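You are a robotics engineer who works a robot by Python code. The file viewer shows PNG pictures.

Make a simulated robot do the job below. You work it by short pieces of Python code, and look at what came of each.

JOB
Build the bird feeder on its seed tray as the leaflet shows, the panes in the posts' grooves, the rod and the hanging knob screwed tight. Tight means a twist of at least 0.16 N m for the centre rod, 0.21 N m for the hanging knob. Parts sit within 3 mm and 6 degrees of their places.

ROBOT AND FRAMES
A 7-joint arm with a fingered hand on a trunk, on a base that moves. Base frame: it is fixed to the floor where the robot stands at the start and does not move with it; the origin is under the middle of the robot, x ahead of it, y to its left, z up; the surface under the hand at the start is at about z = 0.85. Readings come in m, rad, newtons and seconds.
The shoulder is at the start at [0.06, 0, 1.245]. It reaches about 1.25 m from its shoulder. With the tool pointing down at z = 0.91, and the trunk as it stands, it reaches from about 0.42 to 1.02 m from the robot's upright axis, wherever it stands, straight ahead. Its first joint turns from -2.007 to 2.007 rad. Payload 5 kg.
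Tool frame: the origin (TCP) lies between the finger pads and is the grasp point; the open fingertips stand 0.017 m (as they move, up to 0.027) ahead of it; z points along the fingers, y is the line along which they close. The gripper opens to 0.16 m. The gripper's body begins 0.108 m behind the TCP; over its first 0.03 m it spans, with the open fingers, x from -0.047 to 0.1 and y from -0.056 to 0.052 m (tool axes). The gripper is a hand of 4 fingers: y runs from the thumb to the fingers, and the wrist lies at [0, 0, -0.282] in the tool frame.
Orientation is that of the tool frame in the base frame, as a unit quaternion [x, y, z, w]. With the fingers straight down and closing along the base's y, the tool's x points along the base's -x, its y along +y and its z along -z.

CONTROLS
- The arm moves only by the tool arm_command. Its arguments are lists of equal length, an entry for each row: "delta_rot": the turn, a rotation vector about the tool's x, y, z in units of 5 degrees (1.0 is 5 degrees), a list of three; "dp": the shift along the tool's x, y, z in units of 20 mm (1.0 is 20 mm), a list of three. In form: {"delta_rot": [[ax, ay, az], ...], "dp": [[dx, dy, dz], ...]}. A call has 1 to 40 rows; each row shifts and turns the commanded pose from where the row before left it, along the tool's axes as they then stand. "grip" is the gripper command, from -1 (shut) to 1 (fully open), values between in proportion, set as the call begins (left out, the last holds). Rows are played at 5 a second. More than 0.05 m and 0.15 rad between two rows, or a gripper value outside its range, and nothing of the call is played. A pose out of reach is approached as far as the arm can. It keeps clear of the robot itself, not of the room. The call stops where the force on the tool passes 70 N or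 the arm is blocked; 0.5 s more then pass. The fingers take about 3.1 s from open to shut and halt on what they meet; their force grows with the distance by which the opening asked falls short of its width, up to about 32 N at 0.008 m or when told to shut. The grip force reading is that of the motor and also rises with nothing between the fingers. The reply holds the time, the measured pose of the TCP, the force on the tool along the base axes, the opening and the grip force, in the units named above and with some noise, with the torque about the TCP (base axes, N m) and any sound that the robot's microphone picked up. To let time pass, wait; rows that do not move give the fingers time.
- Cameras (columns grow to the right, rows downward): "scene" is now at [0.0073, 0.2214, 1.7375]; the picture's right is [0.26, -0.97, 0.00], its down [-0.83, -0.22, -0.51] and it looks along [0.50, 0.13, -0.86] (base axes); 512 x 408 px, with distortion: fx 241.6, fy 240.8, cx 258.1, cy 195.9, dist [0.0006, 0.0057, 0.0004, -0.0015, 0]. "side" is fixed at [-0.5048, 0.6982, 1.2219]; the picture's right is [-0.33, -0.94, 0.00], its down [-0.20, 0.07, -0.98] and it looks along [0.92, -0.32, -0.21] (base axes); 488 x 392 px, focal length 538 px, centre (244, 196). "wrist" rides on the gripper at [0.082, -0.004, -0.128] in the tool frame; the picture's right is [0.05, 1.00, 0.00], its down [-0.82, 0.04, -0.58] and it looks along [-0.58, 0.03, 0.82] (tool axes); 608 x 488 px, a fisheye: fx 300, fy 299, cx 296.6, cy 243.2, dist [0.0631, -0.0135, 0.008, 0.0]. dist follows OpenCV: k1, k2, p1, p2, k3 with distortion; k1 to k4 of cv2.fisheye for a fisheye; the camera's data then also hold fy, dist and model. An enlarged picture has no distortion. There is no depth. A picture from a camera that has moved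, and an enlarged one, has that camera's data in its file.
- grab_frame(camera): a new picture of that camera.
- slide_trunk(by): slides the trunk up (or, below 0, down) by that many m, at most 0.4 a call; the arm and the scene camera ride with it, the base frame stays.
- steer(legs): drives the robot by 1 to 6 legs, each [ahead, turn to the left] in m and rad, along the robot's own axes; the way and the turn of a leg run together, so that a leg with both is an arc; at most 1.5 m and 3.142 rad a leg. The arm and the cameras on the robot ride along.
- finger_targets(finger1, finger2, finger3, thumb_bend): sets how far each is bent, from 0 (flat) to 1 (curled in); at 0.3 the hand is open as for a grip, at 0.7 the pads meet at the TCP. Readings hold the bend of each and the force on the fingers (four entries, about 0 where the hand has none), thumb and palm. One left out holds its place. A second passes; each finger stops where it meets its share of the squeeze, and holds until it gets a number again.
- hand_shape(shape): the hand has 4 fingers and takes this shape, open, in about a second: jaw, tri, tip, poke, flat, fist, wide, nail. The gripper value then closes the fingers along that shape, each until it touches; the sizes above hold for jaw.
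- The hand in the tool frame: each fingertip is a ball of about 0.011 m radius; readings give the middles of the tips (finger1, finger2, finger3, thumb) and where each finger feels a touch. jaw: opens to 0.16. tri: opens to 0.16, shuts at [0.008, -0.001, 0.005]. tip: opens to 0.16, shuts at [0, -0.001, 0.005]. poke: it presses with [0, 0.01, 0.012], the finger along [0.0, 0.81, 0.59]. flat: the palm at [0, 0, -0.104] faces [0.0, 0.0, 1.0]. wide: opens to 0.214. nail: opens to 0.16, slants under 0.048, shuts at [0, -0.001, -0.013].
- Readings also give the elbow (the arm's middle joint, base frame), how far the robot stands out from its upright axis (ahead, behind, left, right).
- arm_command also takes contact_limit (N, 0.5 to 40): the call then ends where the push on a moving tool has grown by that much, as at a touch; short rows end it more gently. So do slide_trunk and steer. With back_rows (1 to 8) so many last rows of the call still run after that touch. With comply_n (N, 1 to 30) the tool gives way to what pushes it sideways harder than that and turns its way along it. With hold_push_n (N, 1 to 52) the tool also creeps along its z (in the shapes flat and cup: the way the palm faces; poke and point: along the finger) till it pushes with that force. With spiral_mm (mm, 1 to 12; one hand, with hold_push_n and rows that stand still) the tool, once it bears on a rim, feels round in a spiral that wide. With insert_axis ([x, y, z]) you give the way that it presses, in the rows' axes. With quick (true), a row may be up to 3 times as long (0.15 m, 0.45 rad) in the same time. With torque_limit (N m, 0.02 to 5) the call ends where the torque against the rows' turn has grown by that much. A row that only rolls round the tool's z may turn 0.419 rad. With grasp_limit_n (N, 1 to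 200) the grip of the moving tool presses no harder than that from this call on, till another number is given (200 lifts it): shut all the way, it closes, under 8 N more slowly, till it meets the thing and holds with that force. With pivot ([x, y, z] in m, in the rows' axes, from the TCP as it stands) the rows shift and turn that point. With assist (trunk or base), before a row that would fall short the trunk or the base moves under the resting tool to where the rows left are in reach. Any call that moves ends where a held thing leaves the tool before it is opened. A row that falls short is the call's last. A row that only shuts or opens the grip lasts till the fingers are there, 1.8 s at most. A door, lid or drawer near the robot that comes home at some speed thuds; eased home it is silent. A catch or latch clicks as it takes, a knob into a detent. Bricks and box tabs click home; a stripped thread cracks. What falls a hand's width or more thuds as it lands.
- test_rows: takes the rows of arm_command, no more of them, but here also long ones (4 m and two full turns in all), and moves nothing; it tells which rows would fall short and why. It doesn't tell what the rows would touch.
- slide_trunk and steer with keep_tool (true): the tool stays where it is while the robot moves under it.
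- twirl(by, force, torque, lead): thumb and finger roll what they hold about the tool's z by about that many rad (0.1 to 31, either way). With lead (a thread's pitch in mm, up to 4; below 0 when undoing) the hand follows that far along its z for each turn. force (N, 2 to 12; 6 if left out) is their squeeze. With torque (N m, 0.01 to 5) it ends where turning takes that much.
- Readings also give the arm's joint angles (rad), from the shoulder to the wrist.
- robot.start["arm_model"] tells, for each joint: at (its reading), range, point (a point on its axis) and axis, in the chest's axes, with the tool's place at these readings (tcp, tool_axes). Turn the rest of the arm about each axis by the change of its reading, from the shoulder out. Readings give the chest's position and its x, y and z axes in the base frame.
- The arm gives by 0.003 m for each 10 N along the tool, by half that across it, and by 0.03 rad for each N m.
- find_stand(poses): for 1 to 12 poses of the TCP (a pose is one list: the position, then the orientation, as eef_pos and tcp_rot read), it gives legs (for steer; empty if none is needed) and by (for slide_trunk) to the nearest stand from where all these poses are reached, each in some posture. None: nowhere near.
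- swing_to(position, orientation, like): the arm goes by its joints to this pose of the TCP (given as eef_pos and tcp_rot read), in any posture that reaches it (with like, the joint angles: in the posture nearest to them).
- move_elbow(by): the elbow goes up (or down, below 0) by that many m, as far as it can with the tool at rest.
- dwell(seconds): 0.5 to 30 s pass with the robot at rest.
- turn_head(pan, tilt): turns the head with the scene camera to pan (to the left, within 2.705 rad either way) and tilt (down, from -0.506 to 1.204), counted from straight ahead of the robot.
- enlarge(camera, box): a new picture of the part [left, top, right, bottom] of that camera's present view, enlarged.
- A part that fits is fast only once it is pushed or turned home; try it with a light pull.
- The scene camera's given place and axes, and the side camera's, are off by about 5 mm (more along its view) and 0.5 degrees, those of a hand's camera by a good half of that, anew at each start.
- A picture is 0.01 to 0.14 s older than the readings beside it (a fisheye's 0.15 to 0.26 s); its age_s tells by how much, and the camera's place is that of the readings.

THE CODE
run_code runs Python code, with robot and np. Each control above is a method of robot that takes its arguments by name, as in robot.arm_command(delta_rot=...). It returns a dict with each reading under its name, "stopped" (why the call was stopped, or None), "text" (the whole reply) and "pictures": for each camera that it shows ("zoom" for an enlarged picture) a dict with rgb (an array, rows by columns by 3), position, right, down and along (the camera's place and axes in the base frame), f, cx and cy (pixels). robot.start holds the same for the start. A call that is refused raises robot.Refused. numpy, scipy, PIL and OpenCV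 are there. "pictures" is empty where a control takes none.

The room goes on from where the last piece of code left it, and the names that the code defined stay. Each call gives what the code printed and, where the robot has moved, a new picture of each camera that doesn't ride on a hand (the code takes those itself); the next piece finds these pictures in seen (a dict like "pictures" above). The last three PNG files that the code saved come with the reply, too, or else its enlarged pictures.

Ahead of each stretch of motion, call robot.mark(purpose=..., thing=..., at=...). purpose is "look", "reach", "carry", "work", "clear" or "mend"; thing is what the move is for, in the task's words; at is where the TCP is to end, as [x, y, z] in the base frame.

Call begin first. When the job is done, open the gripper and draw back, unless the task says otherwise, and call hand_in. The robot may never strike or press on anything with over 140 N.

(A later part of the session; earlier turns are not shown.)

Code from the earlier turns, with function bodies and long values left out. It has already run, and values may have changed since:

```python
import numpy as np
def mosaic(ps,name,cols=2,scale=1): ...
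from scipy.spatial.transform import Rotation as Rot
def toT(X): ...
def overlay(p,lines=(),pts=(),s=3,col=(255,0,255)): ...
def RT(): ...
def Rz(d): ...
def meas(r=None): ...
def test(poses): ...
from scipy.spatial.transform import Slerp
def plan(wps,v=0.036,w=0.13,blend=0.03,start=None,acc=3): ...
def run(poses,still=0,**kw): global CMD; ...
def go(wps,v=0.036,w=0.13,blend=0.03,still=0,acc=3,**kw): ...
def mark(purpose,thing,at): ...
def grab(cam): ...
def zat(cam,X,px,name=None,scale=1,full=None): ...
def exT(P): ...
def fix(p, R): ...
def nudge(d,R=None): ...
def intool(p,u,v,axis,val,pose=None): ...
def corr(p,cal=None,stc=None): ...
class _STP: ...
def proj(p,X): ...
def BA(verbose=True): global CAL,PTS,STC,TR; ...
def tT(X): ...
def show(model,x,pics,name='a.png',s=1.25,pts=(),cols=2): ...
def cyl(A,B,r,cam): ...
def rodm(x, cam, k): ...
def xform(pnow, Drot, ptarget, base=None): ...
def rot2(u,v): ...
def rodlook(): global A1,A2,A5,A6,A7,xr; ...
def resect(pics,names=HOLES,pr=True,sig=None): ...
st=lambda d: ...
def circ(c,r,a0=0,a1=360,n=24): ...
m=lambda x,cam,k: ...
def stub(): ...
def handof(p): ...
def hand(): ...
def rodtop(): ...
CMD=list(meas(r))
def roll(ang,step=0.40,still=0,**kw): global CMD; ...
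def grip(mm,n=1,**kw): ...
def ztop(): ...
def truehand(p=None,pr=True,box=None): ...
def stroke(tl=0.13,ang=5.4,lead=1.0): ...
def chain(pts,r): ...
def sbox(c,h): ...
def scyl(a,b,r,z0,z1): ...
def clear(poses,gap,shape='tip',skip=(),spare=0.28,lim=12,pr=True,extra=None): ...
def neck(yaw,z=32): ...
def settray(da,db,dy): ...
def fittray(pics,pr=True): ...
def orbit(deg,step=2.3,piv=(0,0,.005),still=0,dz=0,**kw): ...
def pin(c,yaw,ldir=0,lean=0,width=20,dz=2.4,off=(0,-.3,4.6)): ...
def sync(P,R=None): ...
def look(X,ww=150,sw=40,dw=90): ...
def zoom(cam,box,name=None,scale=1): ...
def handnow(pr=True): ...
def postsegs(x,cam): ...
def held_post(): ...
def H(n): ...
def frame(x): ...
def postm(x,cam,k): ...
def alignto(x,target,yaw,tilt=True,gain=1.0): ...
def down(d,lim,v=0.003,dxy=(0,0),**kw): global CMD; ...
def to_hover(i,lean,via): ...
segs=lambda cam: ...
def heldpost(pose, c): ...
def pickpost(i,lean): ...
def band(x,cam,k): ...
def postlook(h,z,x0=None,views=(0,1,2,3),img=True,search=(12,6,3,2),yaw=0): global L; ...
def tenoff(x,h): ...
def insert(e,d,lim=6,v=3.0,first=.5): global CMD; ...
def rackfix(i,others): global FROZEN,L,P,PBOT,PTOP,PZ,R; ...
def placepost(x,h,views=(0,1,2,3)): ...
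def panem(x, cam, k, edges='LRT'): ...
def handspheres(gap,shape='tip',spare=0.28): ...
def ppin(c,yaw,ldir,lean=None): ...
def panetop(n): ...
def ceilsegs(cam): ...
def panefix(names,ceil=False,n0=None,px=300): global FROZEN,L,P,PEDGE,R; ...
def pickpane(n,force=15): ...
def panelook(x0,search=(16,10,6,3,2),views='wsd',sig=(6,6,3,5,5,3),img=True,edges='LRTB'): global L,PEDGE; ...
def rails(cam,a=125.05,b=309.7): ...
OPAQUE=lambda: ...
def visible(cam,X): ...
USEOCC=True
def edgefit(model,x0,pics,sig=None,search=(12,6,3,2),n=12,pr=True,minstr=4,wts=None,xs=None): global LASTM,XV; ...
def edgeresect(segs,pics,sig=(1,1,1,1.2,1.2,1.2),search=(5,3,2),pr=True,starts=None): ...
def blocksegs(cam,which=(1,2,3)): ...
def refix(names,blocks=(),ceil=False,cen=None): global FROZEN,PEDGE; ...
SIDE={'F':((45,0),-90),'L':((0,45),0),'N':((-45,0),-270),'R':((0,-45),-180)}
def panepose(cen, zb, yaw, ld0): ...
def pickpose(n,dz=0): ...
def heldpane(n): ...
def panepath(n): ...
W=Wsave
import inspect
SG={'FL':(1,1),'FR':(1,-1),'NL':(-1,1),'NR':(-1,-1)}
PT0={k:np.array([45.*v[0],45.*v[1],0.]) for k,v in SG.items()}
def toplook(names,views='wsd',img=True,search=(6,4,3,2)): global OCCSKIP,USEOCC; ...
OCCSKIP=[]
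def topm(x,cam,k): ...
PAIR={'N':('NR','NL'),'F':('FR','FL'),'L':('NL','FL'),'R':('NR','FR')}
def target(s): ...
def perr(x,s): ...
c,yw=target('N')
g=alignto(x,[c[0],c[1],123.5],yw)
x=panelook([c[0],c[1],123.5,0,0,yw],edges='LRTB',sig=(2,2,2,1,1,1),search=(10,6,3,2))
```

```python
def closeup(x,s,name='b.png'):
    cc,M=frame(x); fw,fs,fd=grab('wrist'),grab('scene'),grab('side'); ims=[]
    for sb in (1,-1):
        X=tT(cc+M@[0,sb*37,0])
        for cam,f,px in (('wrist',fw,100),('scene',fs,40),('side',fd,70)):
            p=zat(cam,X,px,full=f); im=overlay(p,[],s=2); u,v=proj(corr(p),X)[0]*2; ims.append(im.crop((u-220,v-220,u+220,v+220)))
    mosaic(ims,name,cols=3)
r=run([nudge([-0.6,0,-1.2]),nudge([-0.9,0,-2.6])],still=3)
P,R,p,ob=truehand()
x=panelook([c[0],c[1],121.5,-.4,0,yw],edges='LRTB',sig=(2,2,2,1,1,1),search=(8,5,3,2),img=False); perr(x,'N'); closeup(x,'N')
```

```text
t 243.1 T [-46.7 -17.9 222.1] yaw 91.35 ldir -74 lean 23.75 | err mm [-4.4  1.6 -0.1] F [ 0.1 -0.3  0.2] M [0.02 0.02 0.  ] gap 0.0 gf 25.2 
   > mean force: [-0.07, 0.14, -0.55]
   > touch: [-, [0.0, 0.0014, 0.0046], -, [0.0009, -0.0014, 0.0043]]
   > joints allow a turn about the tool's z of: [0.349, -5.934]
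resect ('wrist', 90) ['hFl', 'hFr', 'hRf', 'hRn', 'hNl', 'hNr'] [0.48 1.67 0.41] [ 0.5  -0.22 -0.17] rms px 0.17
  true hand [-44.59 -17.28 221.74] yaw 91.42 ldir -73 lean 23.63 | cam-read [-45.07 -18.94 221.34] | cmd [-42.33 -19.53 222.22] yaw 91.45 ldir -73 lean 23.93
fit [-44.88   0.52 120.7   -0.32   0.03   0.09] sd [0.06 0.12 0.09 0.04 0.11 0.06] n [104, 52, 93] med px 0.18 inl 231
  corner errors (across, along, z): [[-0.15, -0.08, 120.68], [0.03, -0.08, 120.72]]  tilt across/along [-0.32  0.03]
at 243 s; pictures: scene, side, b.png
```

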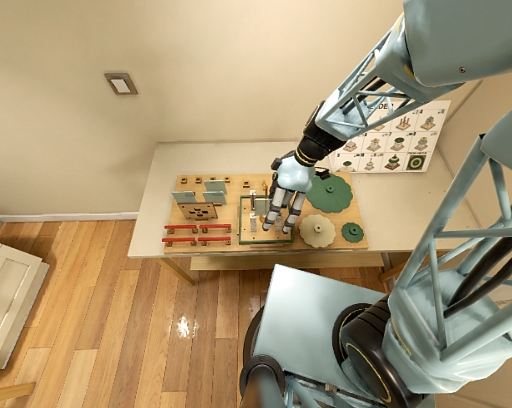

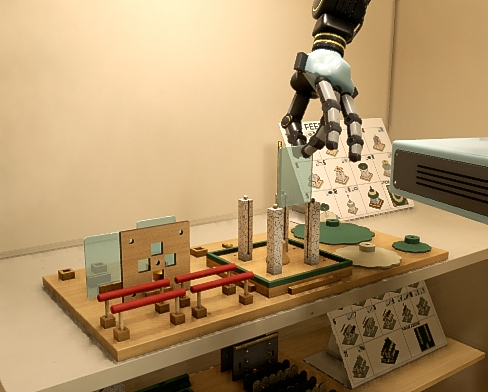

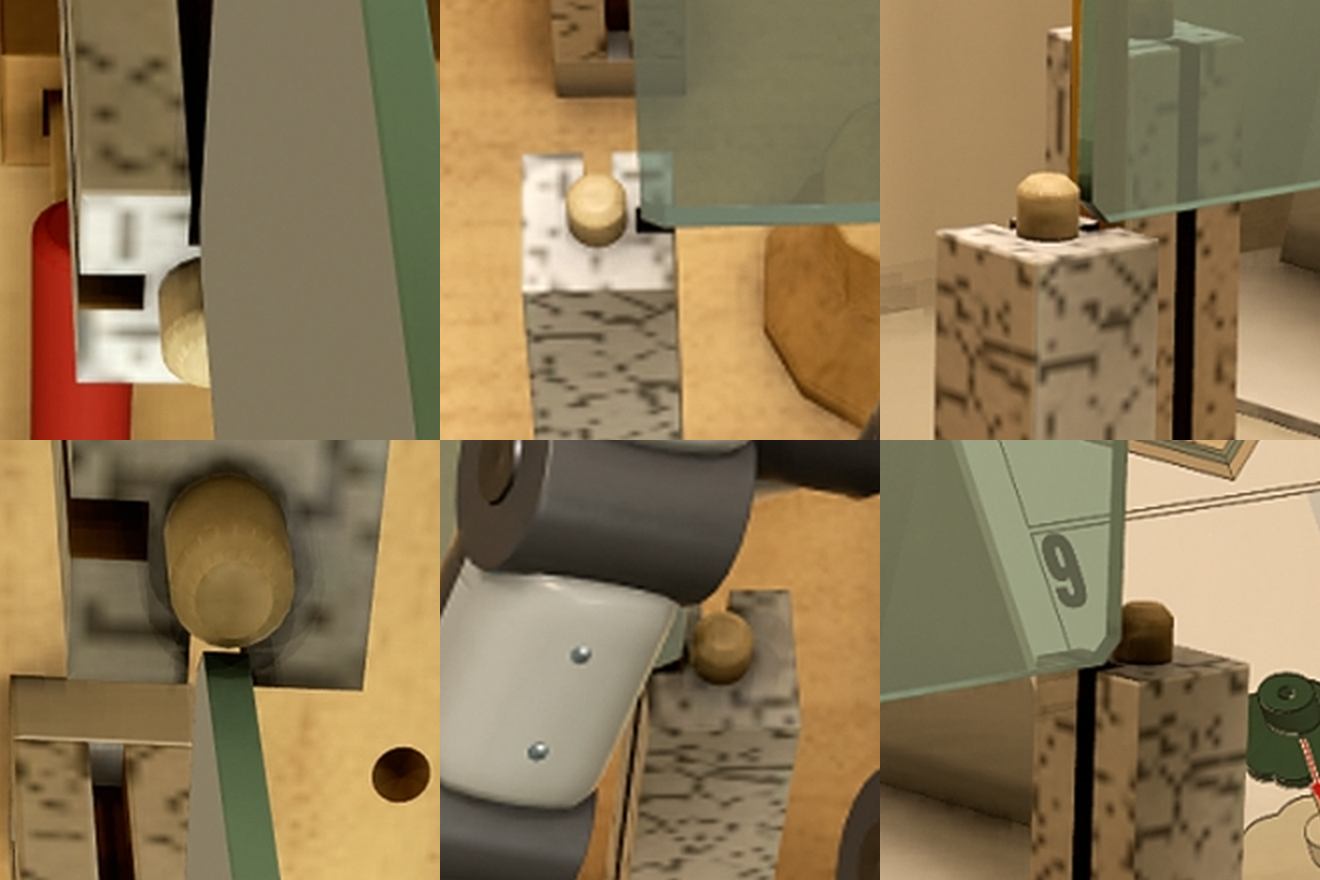

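```python
mark('carry','pane',CMD[0]-[0,0,.1087])
r=insert([0,0],60,lim=4,v=5)
P,R,p,ob=truehand()
x=panelook([c[0],c[1],120.7-(222.22-toT(CMD[0])[2]),-.3,0,yw],edges='TB',sig=(2,1,2,1,1,1),search=(8,5,3,2),img=True); perr(x,'N')
```

```text
t 246.7 T [-45.3 -19.4 160.9] yaw 91.51 ldir -73 lean 23.71 | err mm [-3.   0.1 -1.3] F [ 0.2  0.5 -0.3] M [0.   0.05 0.  ] gap 0.0 gf 25.1 
   > touch: [-, [0.0008, 0.0019, 0.0046], -, [0.0006, -0.0011, 0.004]]
   > joints allow a turn about the tool's z of: [0.524, -6.283]
   went down 61.2
resect ('wrist', 91) ['hFr', 'hRf', 'hNr'] [0.4  0.34 0.87] [ 0.1  -0.22 -0.09] rms px 0.22
  true hand [-43.56 -17.33 162.21] yaw 91.45 ldir -73 lean 23.66 | cam-read [-43.96 -17.68 161.34] | cmd [-42.33 -19.53 162.22] yaw 91.45 ldir -73 lean 23.93
fit [-44.24   0.6   60.63  -0.18   0.03   0.24] sd [0.13 1.   0.09 0.08 0.22 0.18] n [34, 30, 34] med px 0.22 inl 92
  corner errors (across, along, z): [[0.39, 0.0, 60.61], [0.77, 0.0, 60.65]]  tilt across/along [-0.18  0.03]
at 247 s; pictures: scene, side, a.png
```

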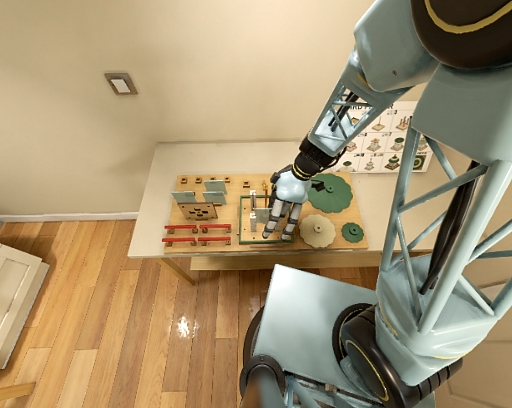

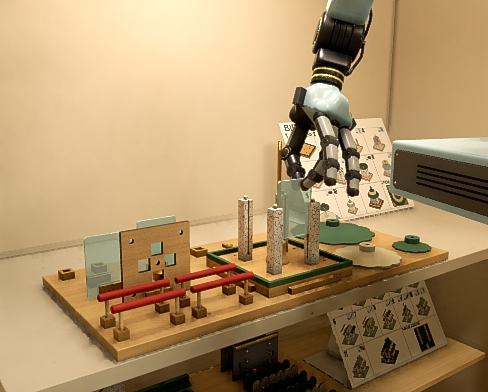

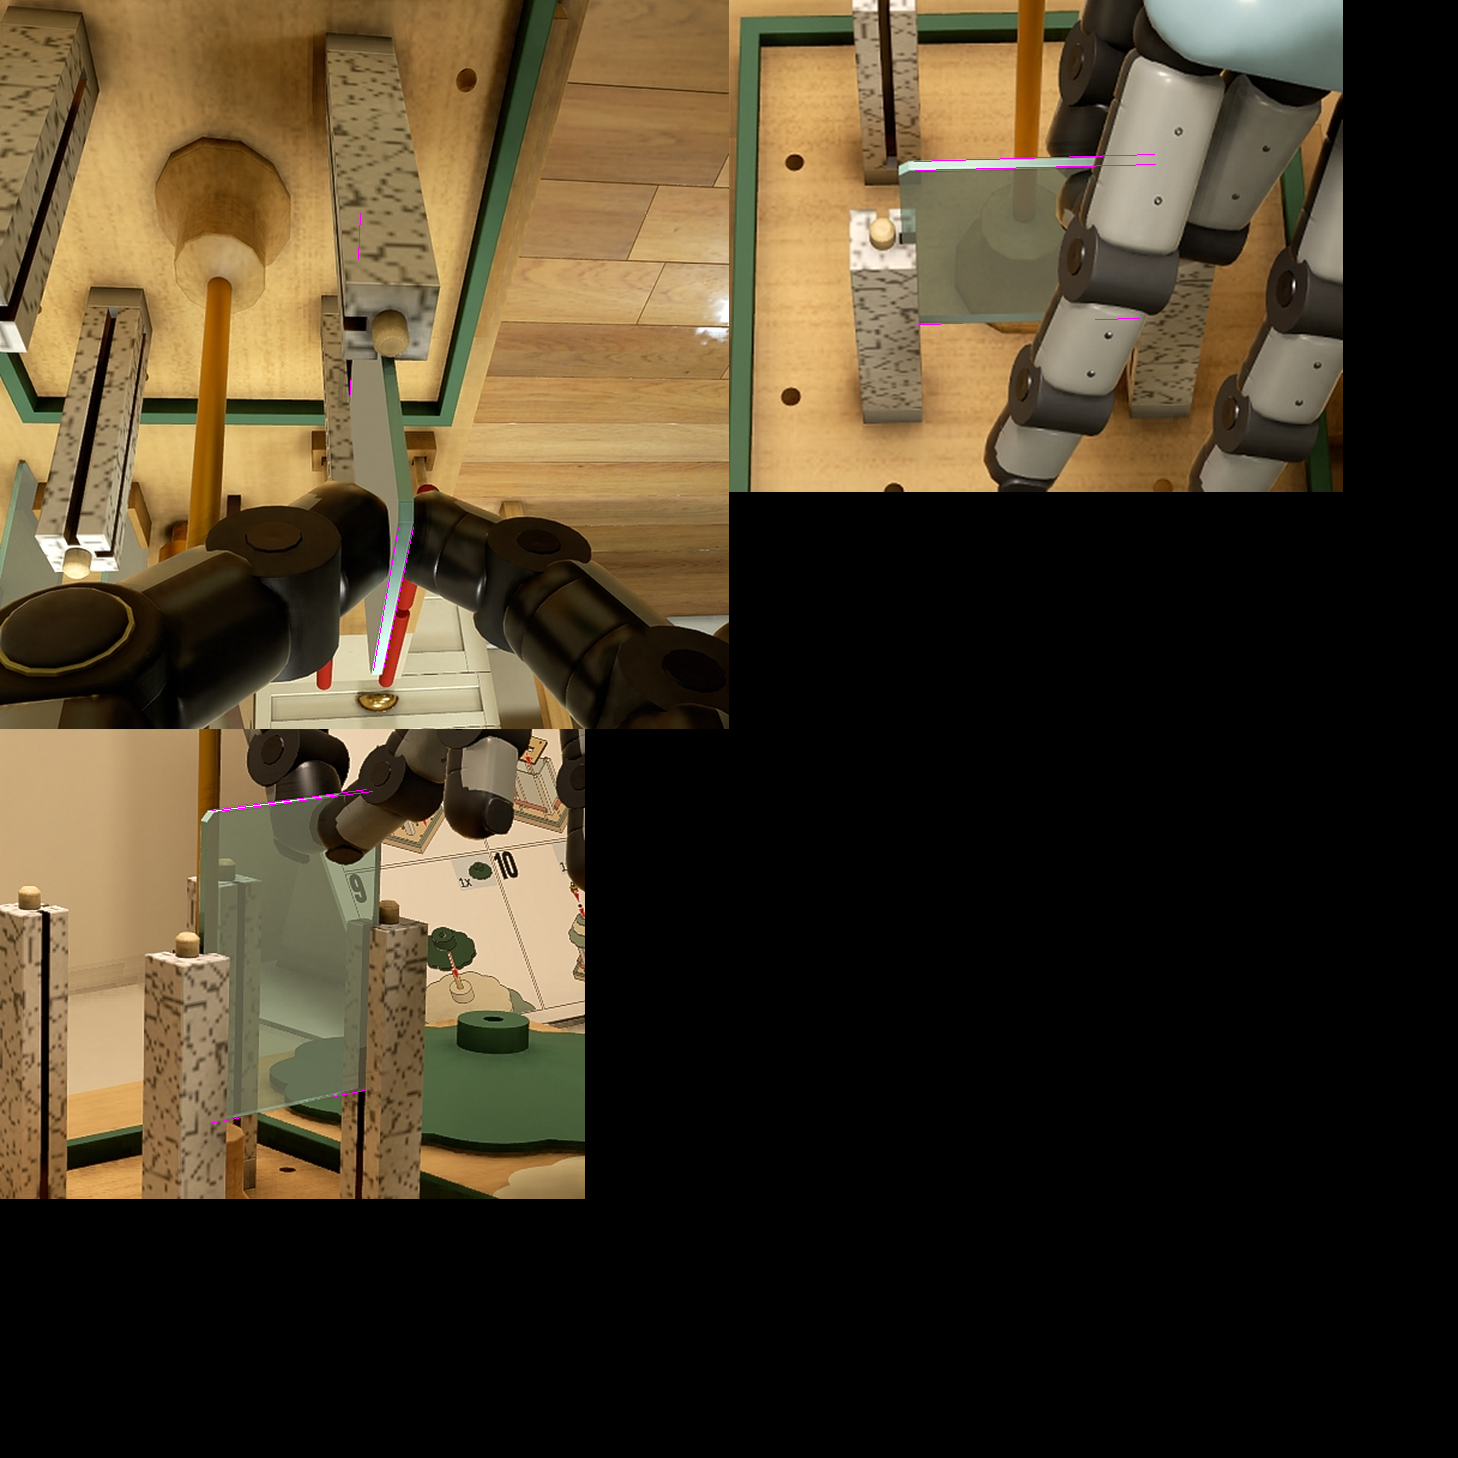

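```python
def slide(d,e=(0,0),lim=4,v=5,slow=5):
    global CMD
    p0=CMD[0].copy(); R0=CMD[1].copy(); z0=meas()[0][2]; s=lambda z:(p0+np.array([-e[0]*z/d,-e[1]*z/d,-z])/1000@RT().T,R0)
    zs=list(np.linspace(0,d-slow,int(np.ceil((d-slow)/v))+1)[1:])+list(np.linspace(d-slow,d,4)[1:])
    r=run([s(z) for z in zs],contact_limit=lim); dz=(z0-meas(r)[0][2])*1000
    if r['stopped']: CMD=list(s(np.clip(dz,0,d)))
    print('   went down %.1f'%dz); return r
r=slide(51,e=(1.0,0),lim=4)
P,R=handnow()
x=panelook([c[0],c[1],12,0,0,yw],edges='TB',views='sd',sig=(2,1,2,1,1,1),search=(8,5,3,2),img=True); perr(x,'N')
```

```text
t 250.2 T [-46.4 -18.7 114.9] yaw 91.35 ldir -74 lean 23.75 | err mm [0. 0. 0.] F [-0.  -0.4  0.8] M [0.   0.01 0.02] gap 0.0 gf 25.2 STOP: stopped in row 13: the force on the tool changed by as much as was asked; the commanded pose now lies on the row's line, as far along as the tool got
   > touch: [-, [0.0003, 0.0023, 0.0049], -, [0.0003, -0.0017, 0.0035]]
   > joints allow a turn about the tool's z of: [0.698, -6.283]
   > stopped in row 13: the force on the tool changed by as much as was asked; the commanded pose now lies on the row's line, as far along as the tool got
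   went down 46.0
  true hand [-45.22 -18.4  112.94] yaw 91.49 ldir -74 lean 23.64 | cam-read [-45.22 -18.4  112.94] | cmd [-43.23 -19.53 116.22] yaw 91.45 ldir -73 lean 23.93
fit [-44.42   0.6   11.85  -0.46   0.07   0.02] sd [0.23 1.   0.13 0.1  0.32 0.42] n [30, 30] med px 0.07 inl 60
  corner errors (across, along, z): [[0.35, 0.0, 11.81], [0.44, 0.0, 11.9]]  tilt across/along [-0.46  0.07]
at 250 s; pictures: scene, side, a.png
```

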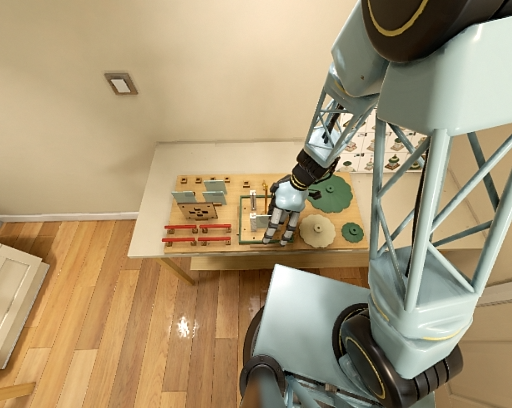

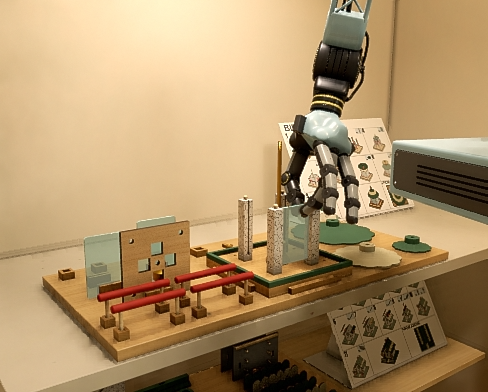

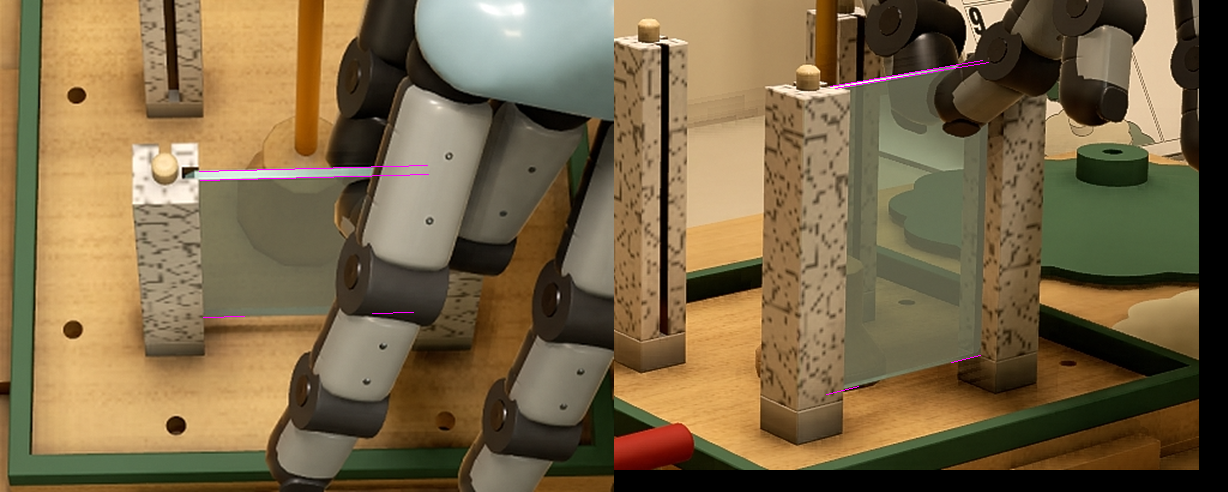

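```python
CMD[0]=CMD[0]+np.array([0,0,(113.4-toT(CMD[0])[2])/1000])
def panebox(s):
    c,_=SIDE[s]; W['pane'+s]=sbox([c[0],c[1],65.5],[1.5,39.4,53.5] if s in 'FN' else [39.4,1.5,53.5])
panebox('N')
def hp(c,yaw,ld,lean=22): return ppin(c,yaw,ld,lean)
wp=[nudge([-2,-4,32]),hp([-60,40,185],-258,-78),hp([-10,165,185],-190,-10),hp([100,213,140],-105,75),pickpose('fr',28)]
path=plan(wp,v=0.036,w=0.135); print(len(path)); clear(path,14); print(test(path))
```

```text
27
clear: [('th', 'rod', -18.3, 2), ('f2', 'paneN', 5.3, 0), ('f2', 'postNR', 5.9, 0), ('th', 'paneN', 5.9, 0), ('th', 'postNR', 6.5, 0), ('th', 'rackpanefr', 11.1, 26)]
every row is in reach
fingertips at the last pose, as now bent (base frame): [[0.542, 0.611, 0.992], [0.469, 0.557, 0.994], [0.557, 0.558, 1.015], [0.451, 0.552, 0.994]]
at 250 s; pictures: scene, side
```

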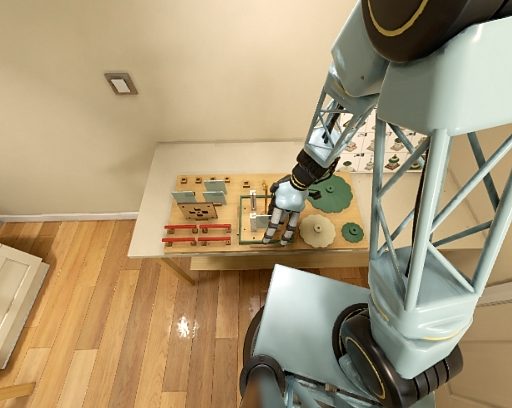

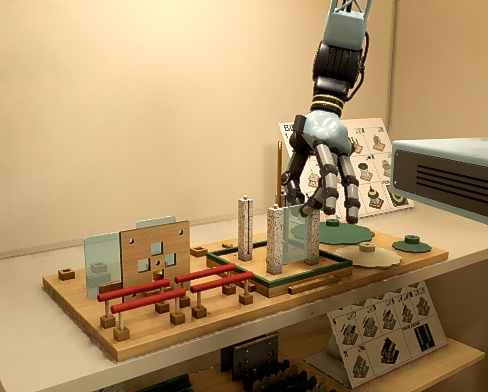

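```python
def dense(path,n=4):
    out=[]; prev=tuple(CMD)
    for q in path:
        sl=Slerp([0,1],Rot.from_matrix([prev[1],q[1]]))
        for t in np.arange(1,n+1)/n: out.append((prev[0]*(1-t)+q[0]*t,sl(t).as_matrix()))
        prev=q
    return out
wp=[nudge([-1,-3,34]),hp([-92,-15,170],-268,-88,18),hp([-85,70,185],-245,-65,12),hp([0,170,185],-175,5,15),hp([105,213,140],-102,78),pickpose('fr',28)]
path=plan(wp,v=0.036,w=0.135,blend=.02); print(len(path)); clear(dense(path),14); print(test(path))
```

```text
28
clear: [('f2', 'paneN', 4.3, 0), ('th', 'postNR', 5.6, 5), ('th', 'paneN', 5.9, 4), ('f2', 'postNR', 6.1, 3), ('f1', 'rod', 7.0, 53), ('th', 'rod', 8.0, 16), ('th', 'rackpanefr', 11.1, 111)]
every row is in reach
fingertips at the last pose, as now bent (base frame): [[0.542, 0.611, 0.992], [0.469, 0.558, 0.995], [0.557, 0.558, 1.015], [0.451, 0.552, 0.995]]
at 250 s; pictures: scene, side
```

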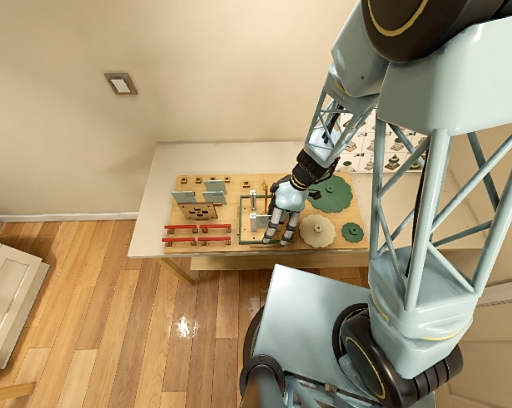

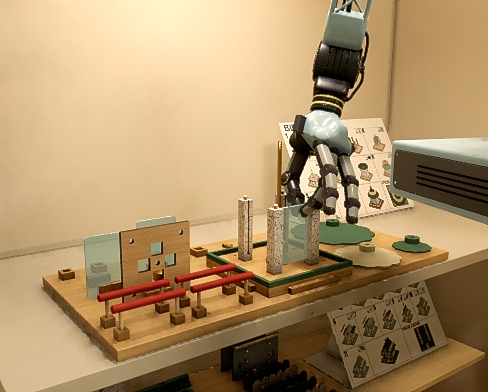

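```python
wp=[nudge([-1,-3,46]),hp([-98,-15,178],-268,-88,18),hp([-90,80,190],-245,-65,12),hp([0,190,190],-175,5,15),hp([108,216,145],-102,78),pickpose('fr',28)]
path=plan(wp,v=0.036,w=0.135,blend=.022); print(len(path)); o=clear(dense(path),14); t=test(path); print(t)
assert o[0][1][0]>4 and t.startswith('every')
mark('clear','pane',wp[0][0]); r=grip(14)
mark('reach','pane',pickpose('fr')[0]); r=run(path,still=4)
panefix(['fr','nr'],ceil=True)
```

```text
29
clear: [('f2', 'paneN', 4.3, 0), ('f2', 'postNR', 6.3, 3), ('th', 'paneN', 6.4, 3), ('th', 'postNR', 6.7, 5), ('th', 'rod', 8.6, 0), ('th', 'rackpanefr', 11.1, 115)]
every row is in reach
fingertips at the last pose, as now bent (base frame): [[0.541, 0.611, 0.992], [0.469, 0.558, 0.995], [0.557, 0.558, 1.015], [0.451, 0.552, 0.995]]
t 251.7 T [-46.5 -18.6 114.8] yaw 91.35 ldir -74 lean 23.75 | err mm [-3.3  0.9  1.4] F [ 0.4 -0.2  0.6] M [ 0.    0.   -0.01] gap 14.8 gf 0.1 
   > mean force: [0.36, -0.1, 0.66]
   > joints allow a turn about the tool's z of: [0.698, -6.283]
t 258.4 T [122.2 216.2 110.6] yaw -89.36 ldir 106 lean 22.68 | err mm [-1.3  1.4 -1.3] F [ 0.4  0.6 -0.1] M [ 0.01 -0.    0.  ] gap 14.8 gf 0.1 
   > mean force: [0.31, 0.01, -0.06]
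   > joints allow a turn about the tool's z of: [2.793, -4.538]
fit [ 2.5  -0.31 -0.67  0.48  2.47 -0.55] sd [0.08 0.19 0.24 1.18 0.95 0.9 ] n [172] med px 0.21 inl 153
  true hand [124.15 215.67 110.1 ] yaw -89.23 ldir 105 lean 22.70 | cam-read [121.65 215.98 110.77] | cmd [123.41 214.79 111.96] yaw -88.84 ldir 106 lean 22.75
at 258 s; pictures: scene, side, a.png
```

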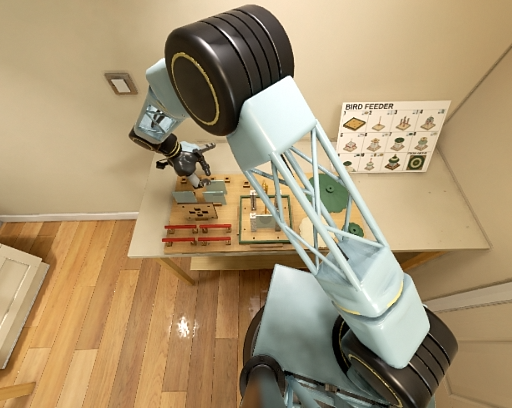

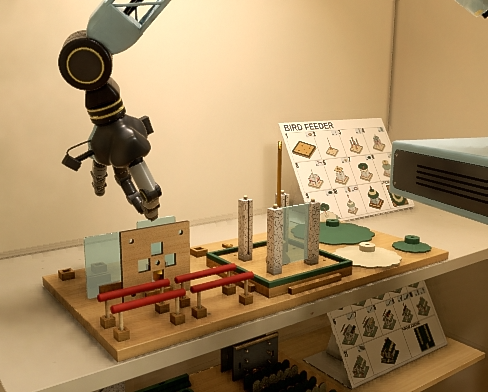

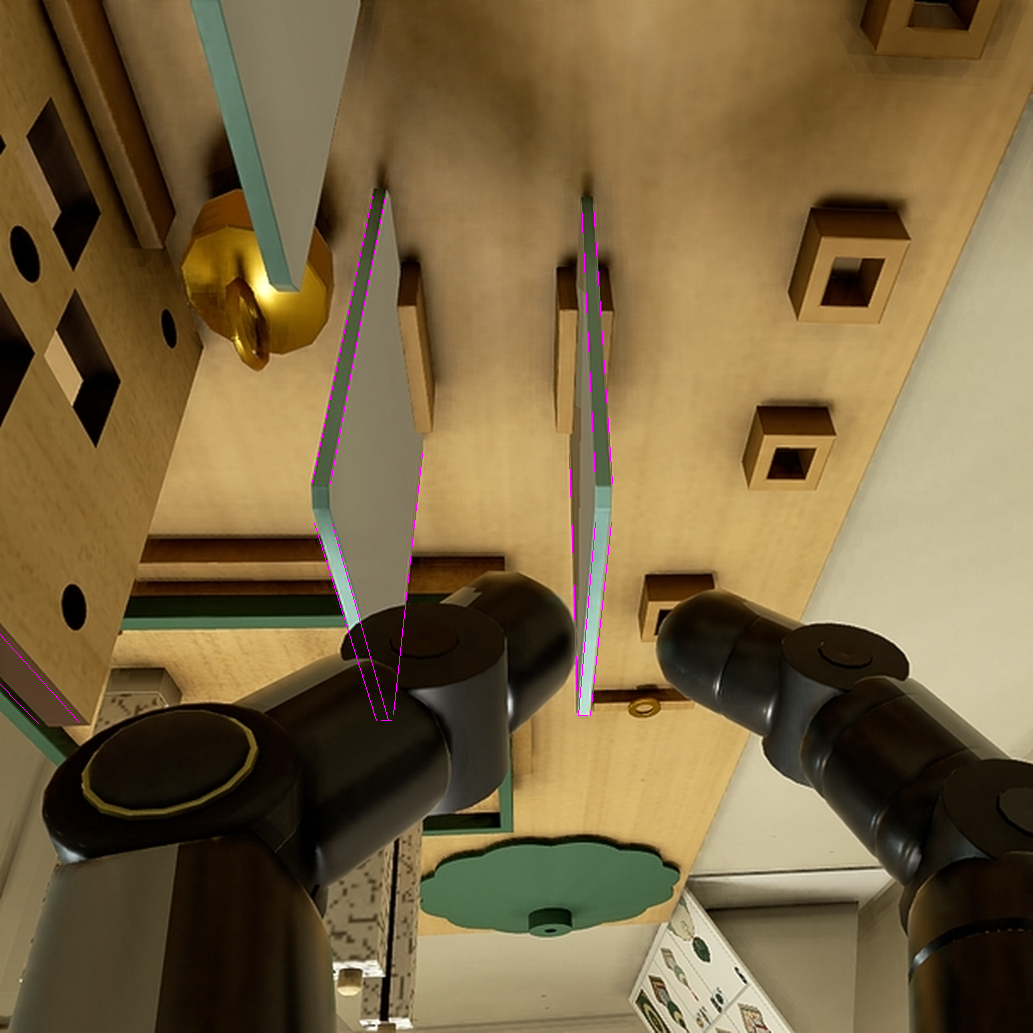

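```python
r=pickpane('fr',25)
assert r['gripper_force']>20
path=panepath('fr'); full=plan(path[:-1],v=0.032,w=0.13)
o=clear(dense(full),3,extra=heldpane('fr')); t=test(full); print(len(full),t)
assert o[0][1][0]>2 and t.startswith('every')
mark('carry','pane',path[-1][0]); r=run(full,still=4)
P,R,p,ob=truehand()
toplook(['NR','FR'])
c,yw=target('R'); print(c,yw)
x=panelook([c[0],c[1],138,0,0,yw],edges='LRTB',sig=(4,4,3,2,2,2)); perr(x,'R')
```

```text
t 259.9 T [120.8 214.2  85.4] yaw -88.77 ldir 106 lean 22.89 | err mm [-2.6 -0.6  1.5] F [ 1.1  0.4 -0.1] M [ 0.03 -0.02 -0.03] gap 14.8 gf 0.0 
   > joints allow a turn about the tool's z of: [2.793, -4.538]
t 261.0 T [121.  214.3  85.3] yaw -88.77 ldir 106 lean 22.89 | err mm [-2.5 -0.5  1.4] F [-0.1 -0.3 -0.4] M [-0.03  0.02  0.  ] gap 0.0 gf 25.0 
   > mean force: [0.15, 0.18, 0.22]
   > touch: [-, [0.0003, 0.0014, 0.0047], -, [-0.0006, -0.0025, 0.004]]
   > joints allow a turn about the tool's z of: [2.793, -4.538]
clear: [('held', 'board', 2.6, 0), ('th', 'rackpanenr', 7.7, 0), ('held', 'postFR', 10.8, 75), ('held', 'postNR', 10.8, 75)]
19 every row is in reach
fingertips at the last pose, as now bent (base frame): [[0.503, 0.174, 1.141], [0.435, 0.267, 1.124], [0.45, 0.157, 1.163], [0.429, 0.287, 1.125]]
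t 265.8 T [ 16.4 -45.4 243.1] yaw -178.81 ldir 16 lean 22.82 | err mm [-3.4 -0.7  2.9] F [ 0.1  0.6 -0.5] M [-0.01 -0.01 -0.03] gap 0.0 gf 24.7 
   > mean force: [-0.07, -0.12, -0.13]
   > touch: [-, [0.0002, 0.0027, 0.0054], -, [-0.0005, -0.001, 0.0048]]
   > joints allow a turn about the tool's z of: [2.269, -6.109]
resect ('wrist', 97) ['hFl', 'hLf', 'hLn', 'hRf', 'hRn'] [-0.39  0.11  0.3 ] [ 0.12  0.26 -0.09] rms px 0.11
  true hand [ 16.95 -44.3  242.58] yaw -178.76 ldir 16 lean 22.89 | cam-read [ 17.34 -44.42 242.28] | cmd [ 19.72 -44.72 240.26] yaw -178.84 ldir 16 lean 22.75
fit [-44.51 -44.4    0.21] sd [0.06 0.04 0.32] n [31, 78, 29] med px 0.27 inl 102
fit [ 44.71 -44.81  -0.5 ] sd [0.03 0.04 0.23] n [63, 57, 32] med px 0.57 inl 78
[  0.098  -44.6032] -90.26435776430493
fit [  0.78 -44.38 140.27  -1.23  -0.29 -90.16] sd [0.2  0.08 0.09 0.14 0.06 0.08] n [105, 82, 106] med px 0.42 inl 201
  corner errors (across, along, z): [[-0.29, 0.68, 141.07], [-0.16, 0.69, 139.47]]  tilt across/along [ 0.29 -1.23]
at 266 s; pictures: scene, side, b.png, a.png
```

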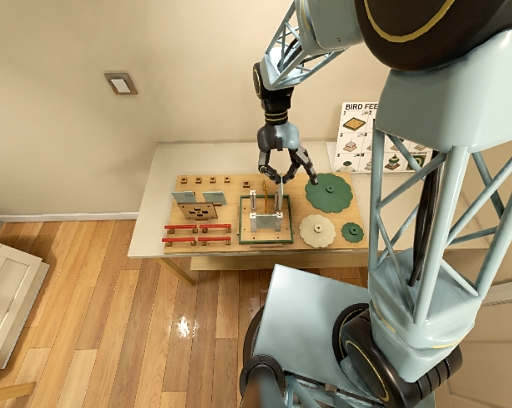

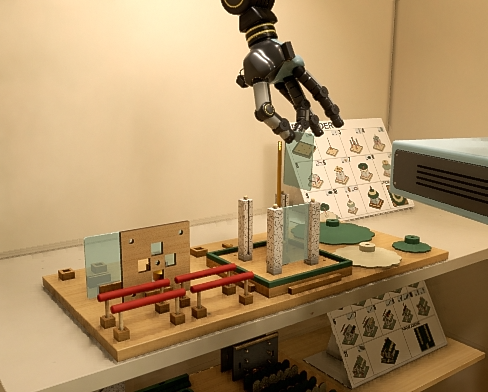

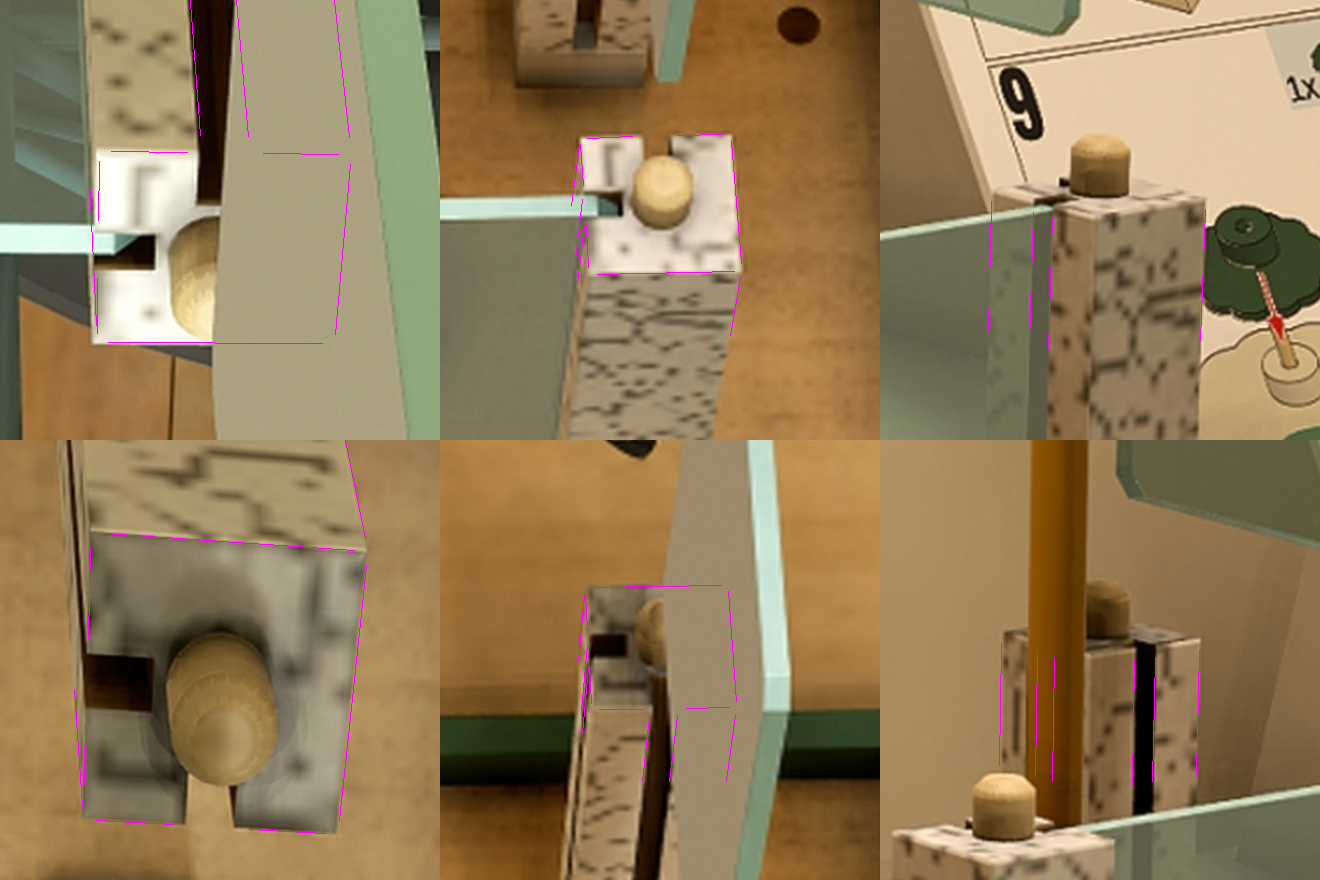

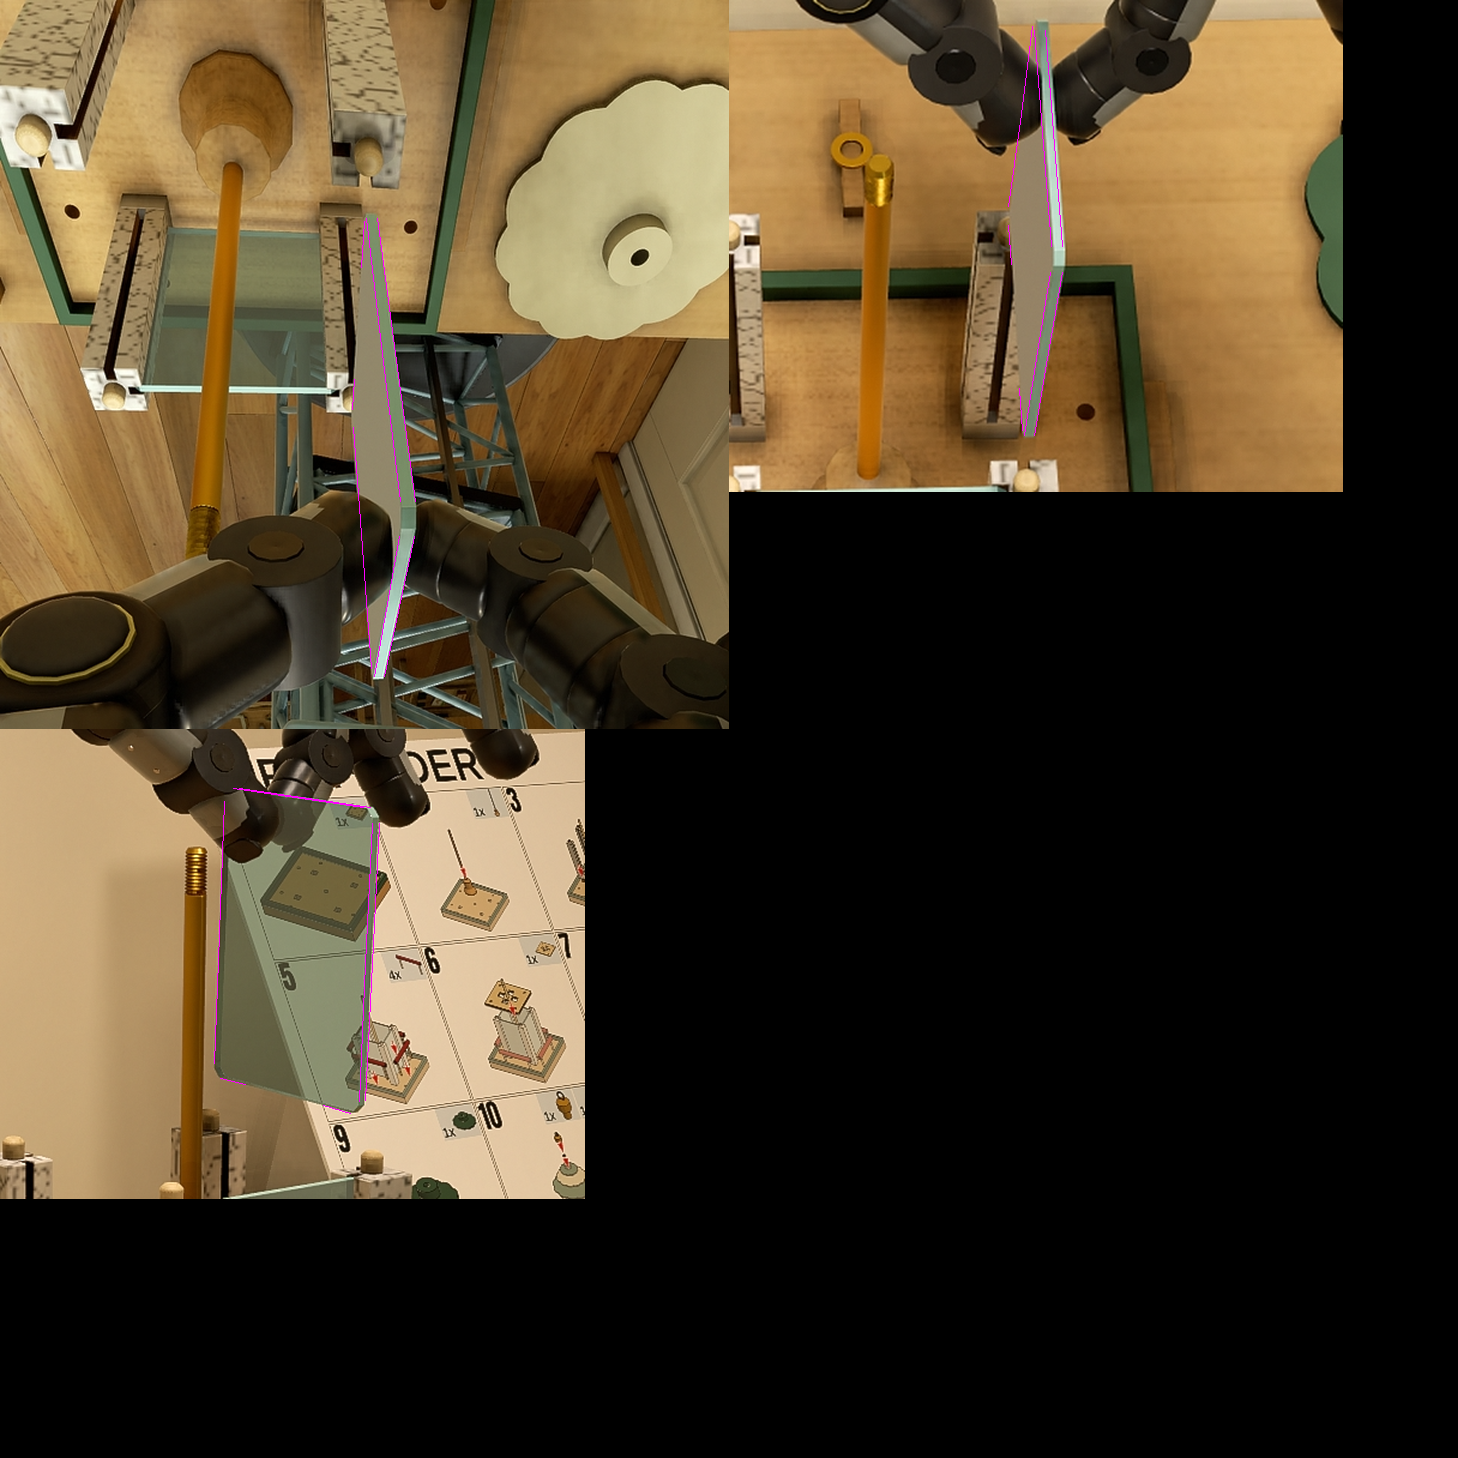

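```python
def panealign(x,s,z=123):
    c,yw=target(s); g=alignto(x,[c[0],c[1],z],yw)
    mid=(g[0]+[0,0,.007],g[1])
    r=go([mid,g],v=0.008,acc=2,still=4,blend=.004)
    return panecheck(s,z)
def panecheck(s,z,img=True):
    global P,R
    c,yw=target(s); P,R,p,ob=truehand()
    x=panelook([c[0],c[1],z,0,0,yw],edges='LRTB',sig=(2,2,2,1,1,1),search=(10,6,3,2),img=False); perr(x,s)
    if img: closeup(x,s)
    return x
x=panealign(x,'R',122.5)
```

```text
t 267.5 T [ 18.  -44.9 223.9] yaw -178.66 ldir 16 lean 23.77 | err mm [-3.2 -0.4  1.9] F [ 0.8 -0.2 -0.6] M [-0.01 -0.01  0.01] gap 0.0 gf 24.9 
   > mean force: [0.18, -0.06, -0.23]
   > touch: [-, [-0.0006, 0.0019, 0.0046], -, [-0.0002, -0.001, 0.0037]]
   > joints allow a turn about the tool's z of: [2.269, -6.109]
resect ('wrist', 98) ['hFl', 'hLf', 'hLn', 'hRf', 'hRn'] [-0.53  1.15  0.24] [ 0.49  0.28 -0.42] rms px 0.19
  true hand [ 18.34 -44.06 224.09] yaw -178.66 ldir 16 lean 23.80 | cam-read [ 18.87 -45.21 223.86] | cmd [ 21.19 -44.48 222.06] yaw -178.93 ldir 15 lean 24.02
fit [  0.76 -43.94 121.74  -0.09  -0.42 -90.18] sd [0.21 0.06 0.14 0.19 0.05 0.06] n [105, 103, 103] med px 0.37 inl 214
  corner errors (across, along, z): [[-0.72, 0.66, 121.79], [-0.62, 0.66, 121.68]]  tilt across/along [ 0.42 -0.08]
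at 268 s; pictures: scene, side, b.png
```

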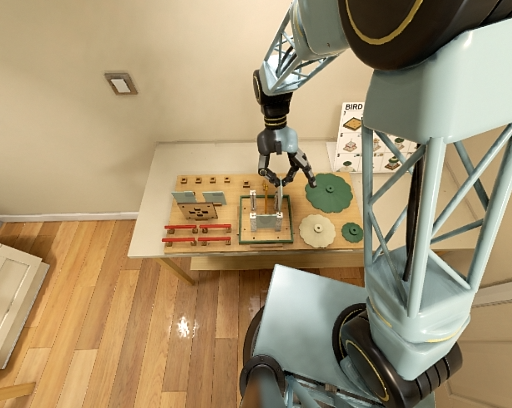

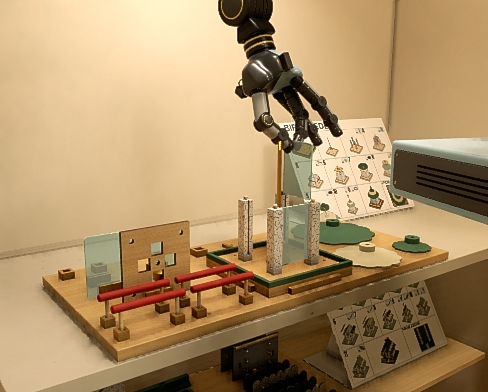

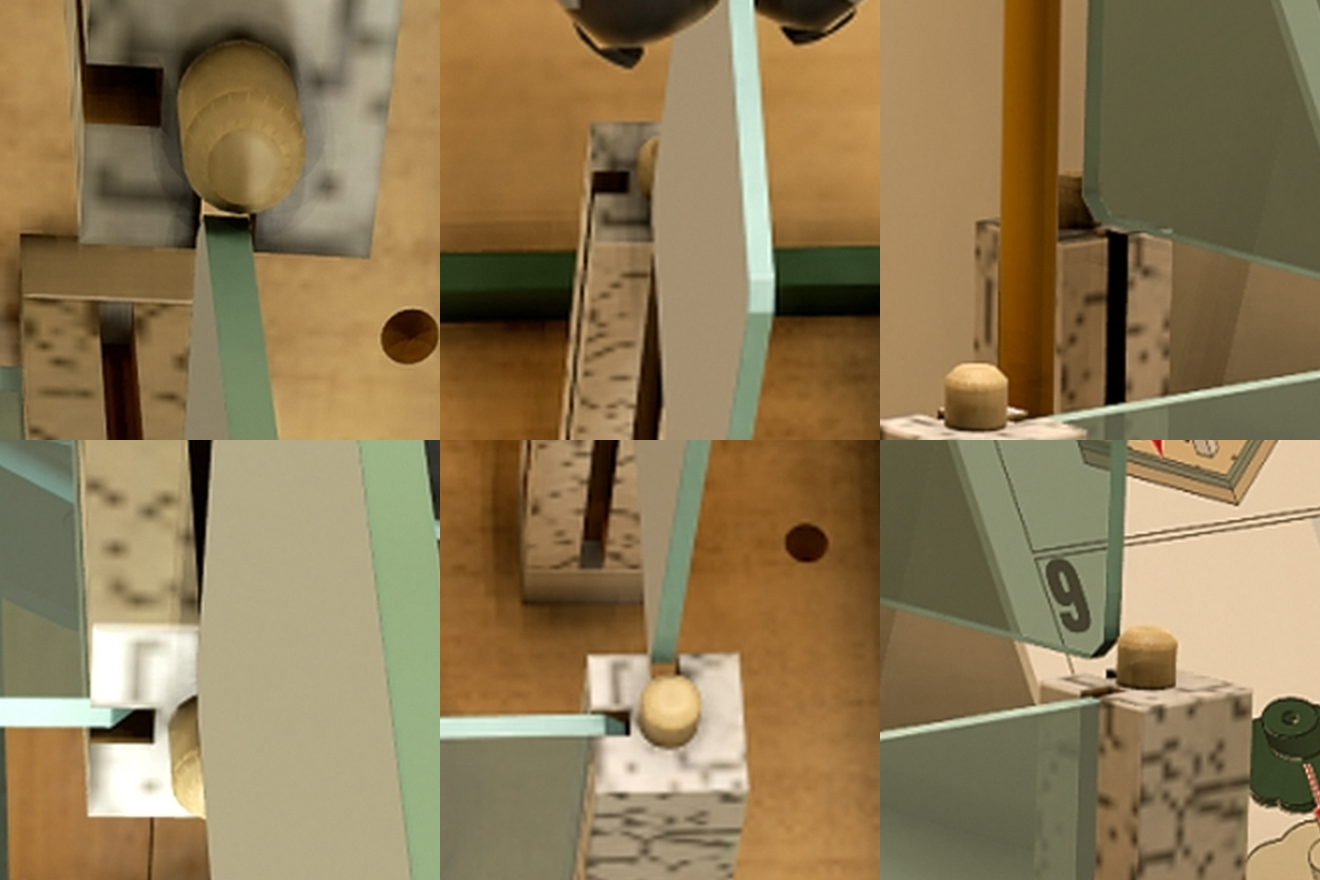

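```python
def cornererr(x,s):
    c,yw=target(s); cc,M=frame(x); u=Rz(yw)
    return np.array([(cc+M@[0,sb*37,0]-np.r_[c,0]-u@[0,sb*37,0])@u for sb in (1,-1)])
r=run([nudge([-0.5,-0.5,-0.4]),nudge([-0.7,-0.7,-0.9])],still=3)
x=panecheck('R',121)
e=cornererr(x,'R')
if abs(e[:,0]).max()<0.36 and abs(e[:,1]).max()<0.8:
    mark('carry','pane',CMD[0]-[0,0,(x[2]-12)/1000])
    z0=toT(CMD[0])[2]; r=insert([0,0],60,lim=4,v=5)
    P,R,p,ob=truehand()
    x2=panelook([c[0],c[1],x[2]-(z0-toT(CMD[0])[2]),0,0,yw],edges='TB',sig=(1,1,2,1,1,1),search=(8,5,3,2),img=True); perr(x2,'R')
```

```text
t 268.9 T [ 17.6 -46.3 222.5] yaw -178.66 ldir 16 lean 23.77 | err mm [-2.9 -1.1  1.4] F [-0.4  1.1  0.1] M [ 0.03  0.02 -0.02] gap 0.0 gf 25.4 
   > mean force: [0.09, -0.14, -0.21]
   > touch: [-, [-0.0001, 0.0015, 0.0055], -, [-0.0006, -0.0013, 0.0046]]
   > joints allow a turn about the tool's z of: [2.269, -6.109]
resect ('wrist', 99) ['hFl', 'hLf', 'hLn', 'hRf', 'hRn'] [ 0.71  1.07 -0.33] [ 0.41 -0.33 -0.2 ] rms px 0.15
  true hand [ 17.84 -45.07 223.52] yaw -178.70 ldir 16 lean 23.87 | cam-read [ 17.13 -46.14 223.85] | cmd [ 20.49 -45.18 221.16] yaw -178.93 ldir 15 lean 24.02
fit [ -0.18 -45.11 121.09  -0.24  -0.35 -90.29] sd [0.19 0.05 0.13 0.16 0.05 0.06] n [105, 94, 102] med px 0.34 inl 245
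  corner errors (across, along, z): [[0.52, -0.28, 121.24], [0.48, -0.27, 120.94]]  tilt across/along [ 0.36 -0.23]
at 269 s; pictures: scene, side, b.png
```

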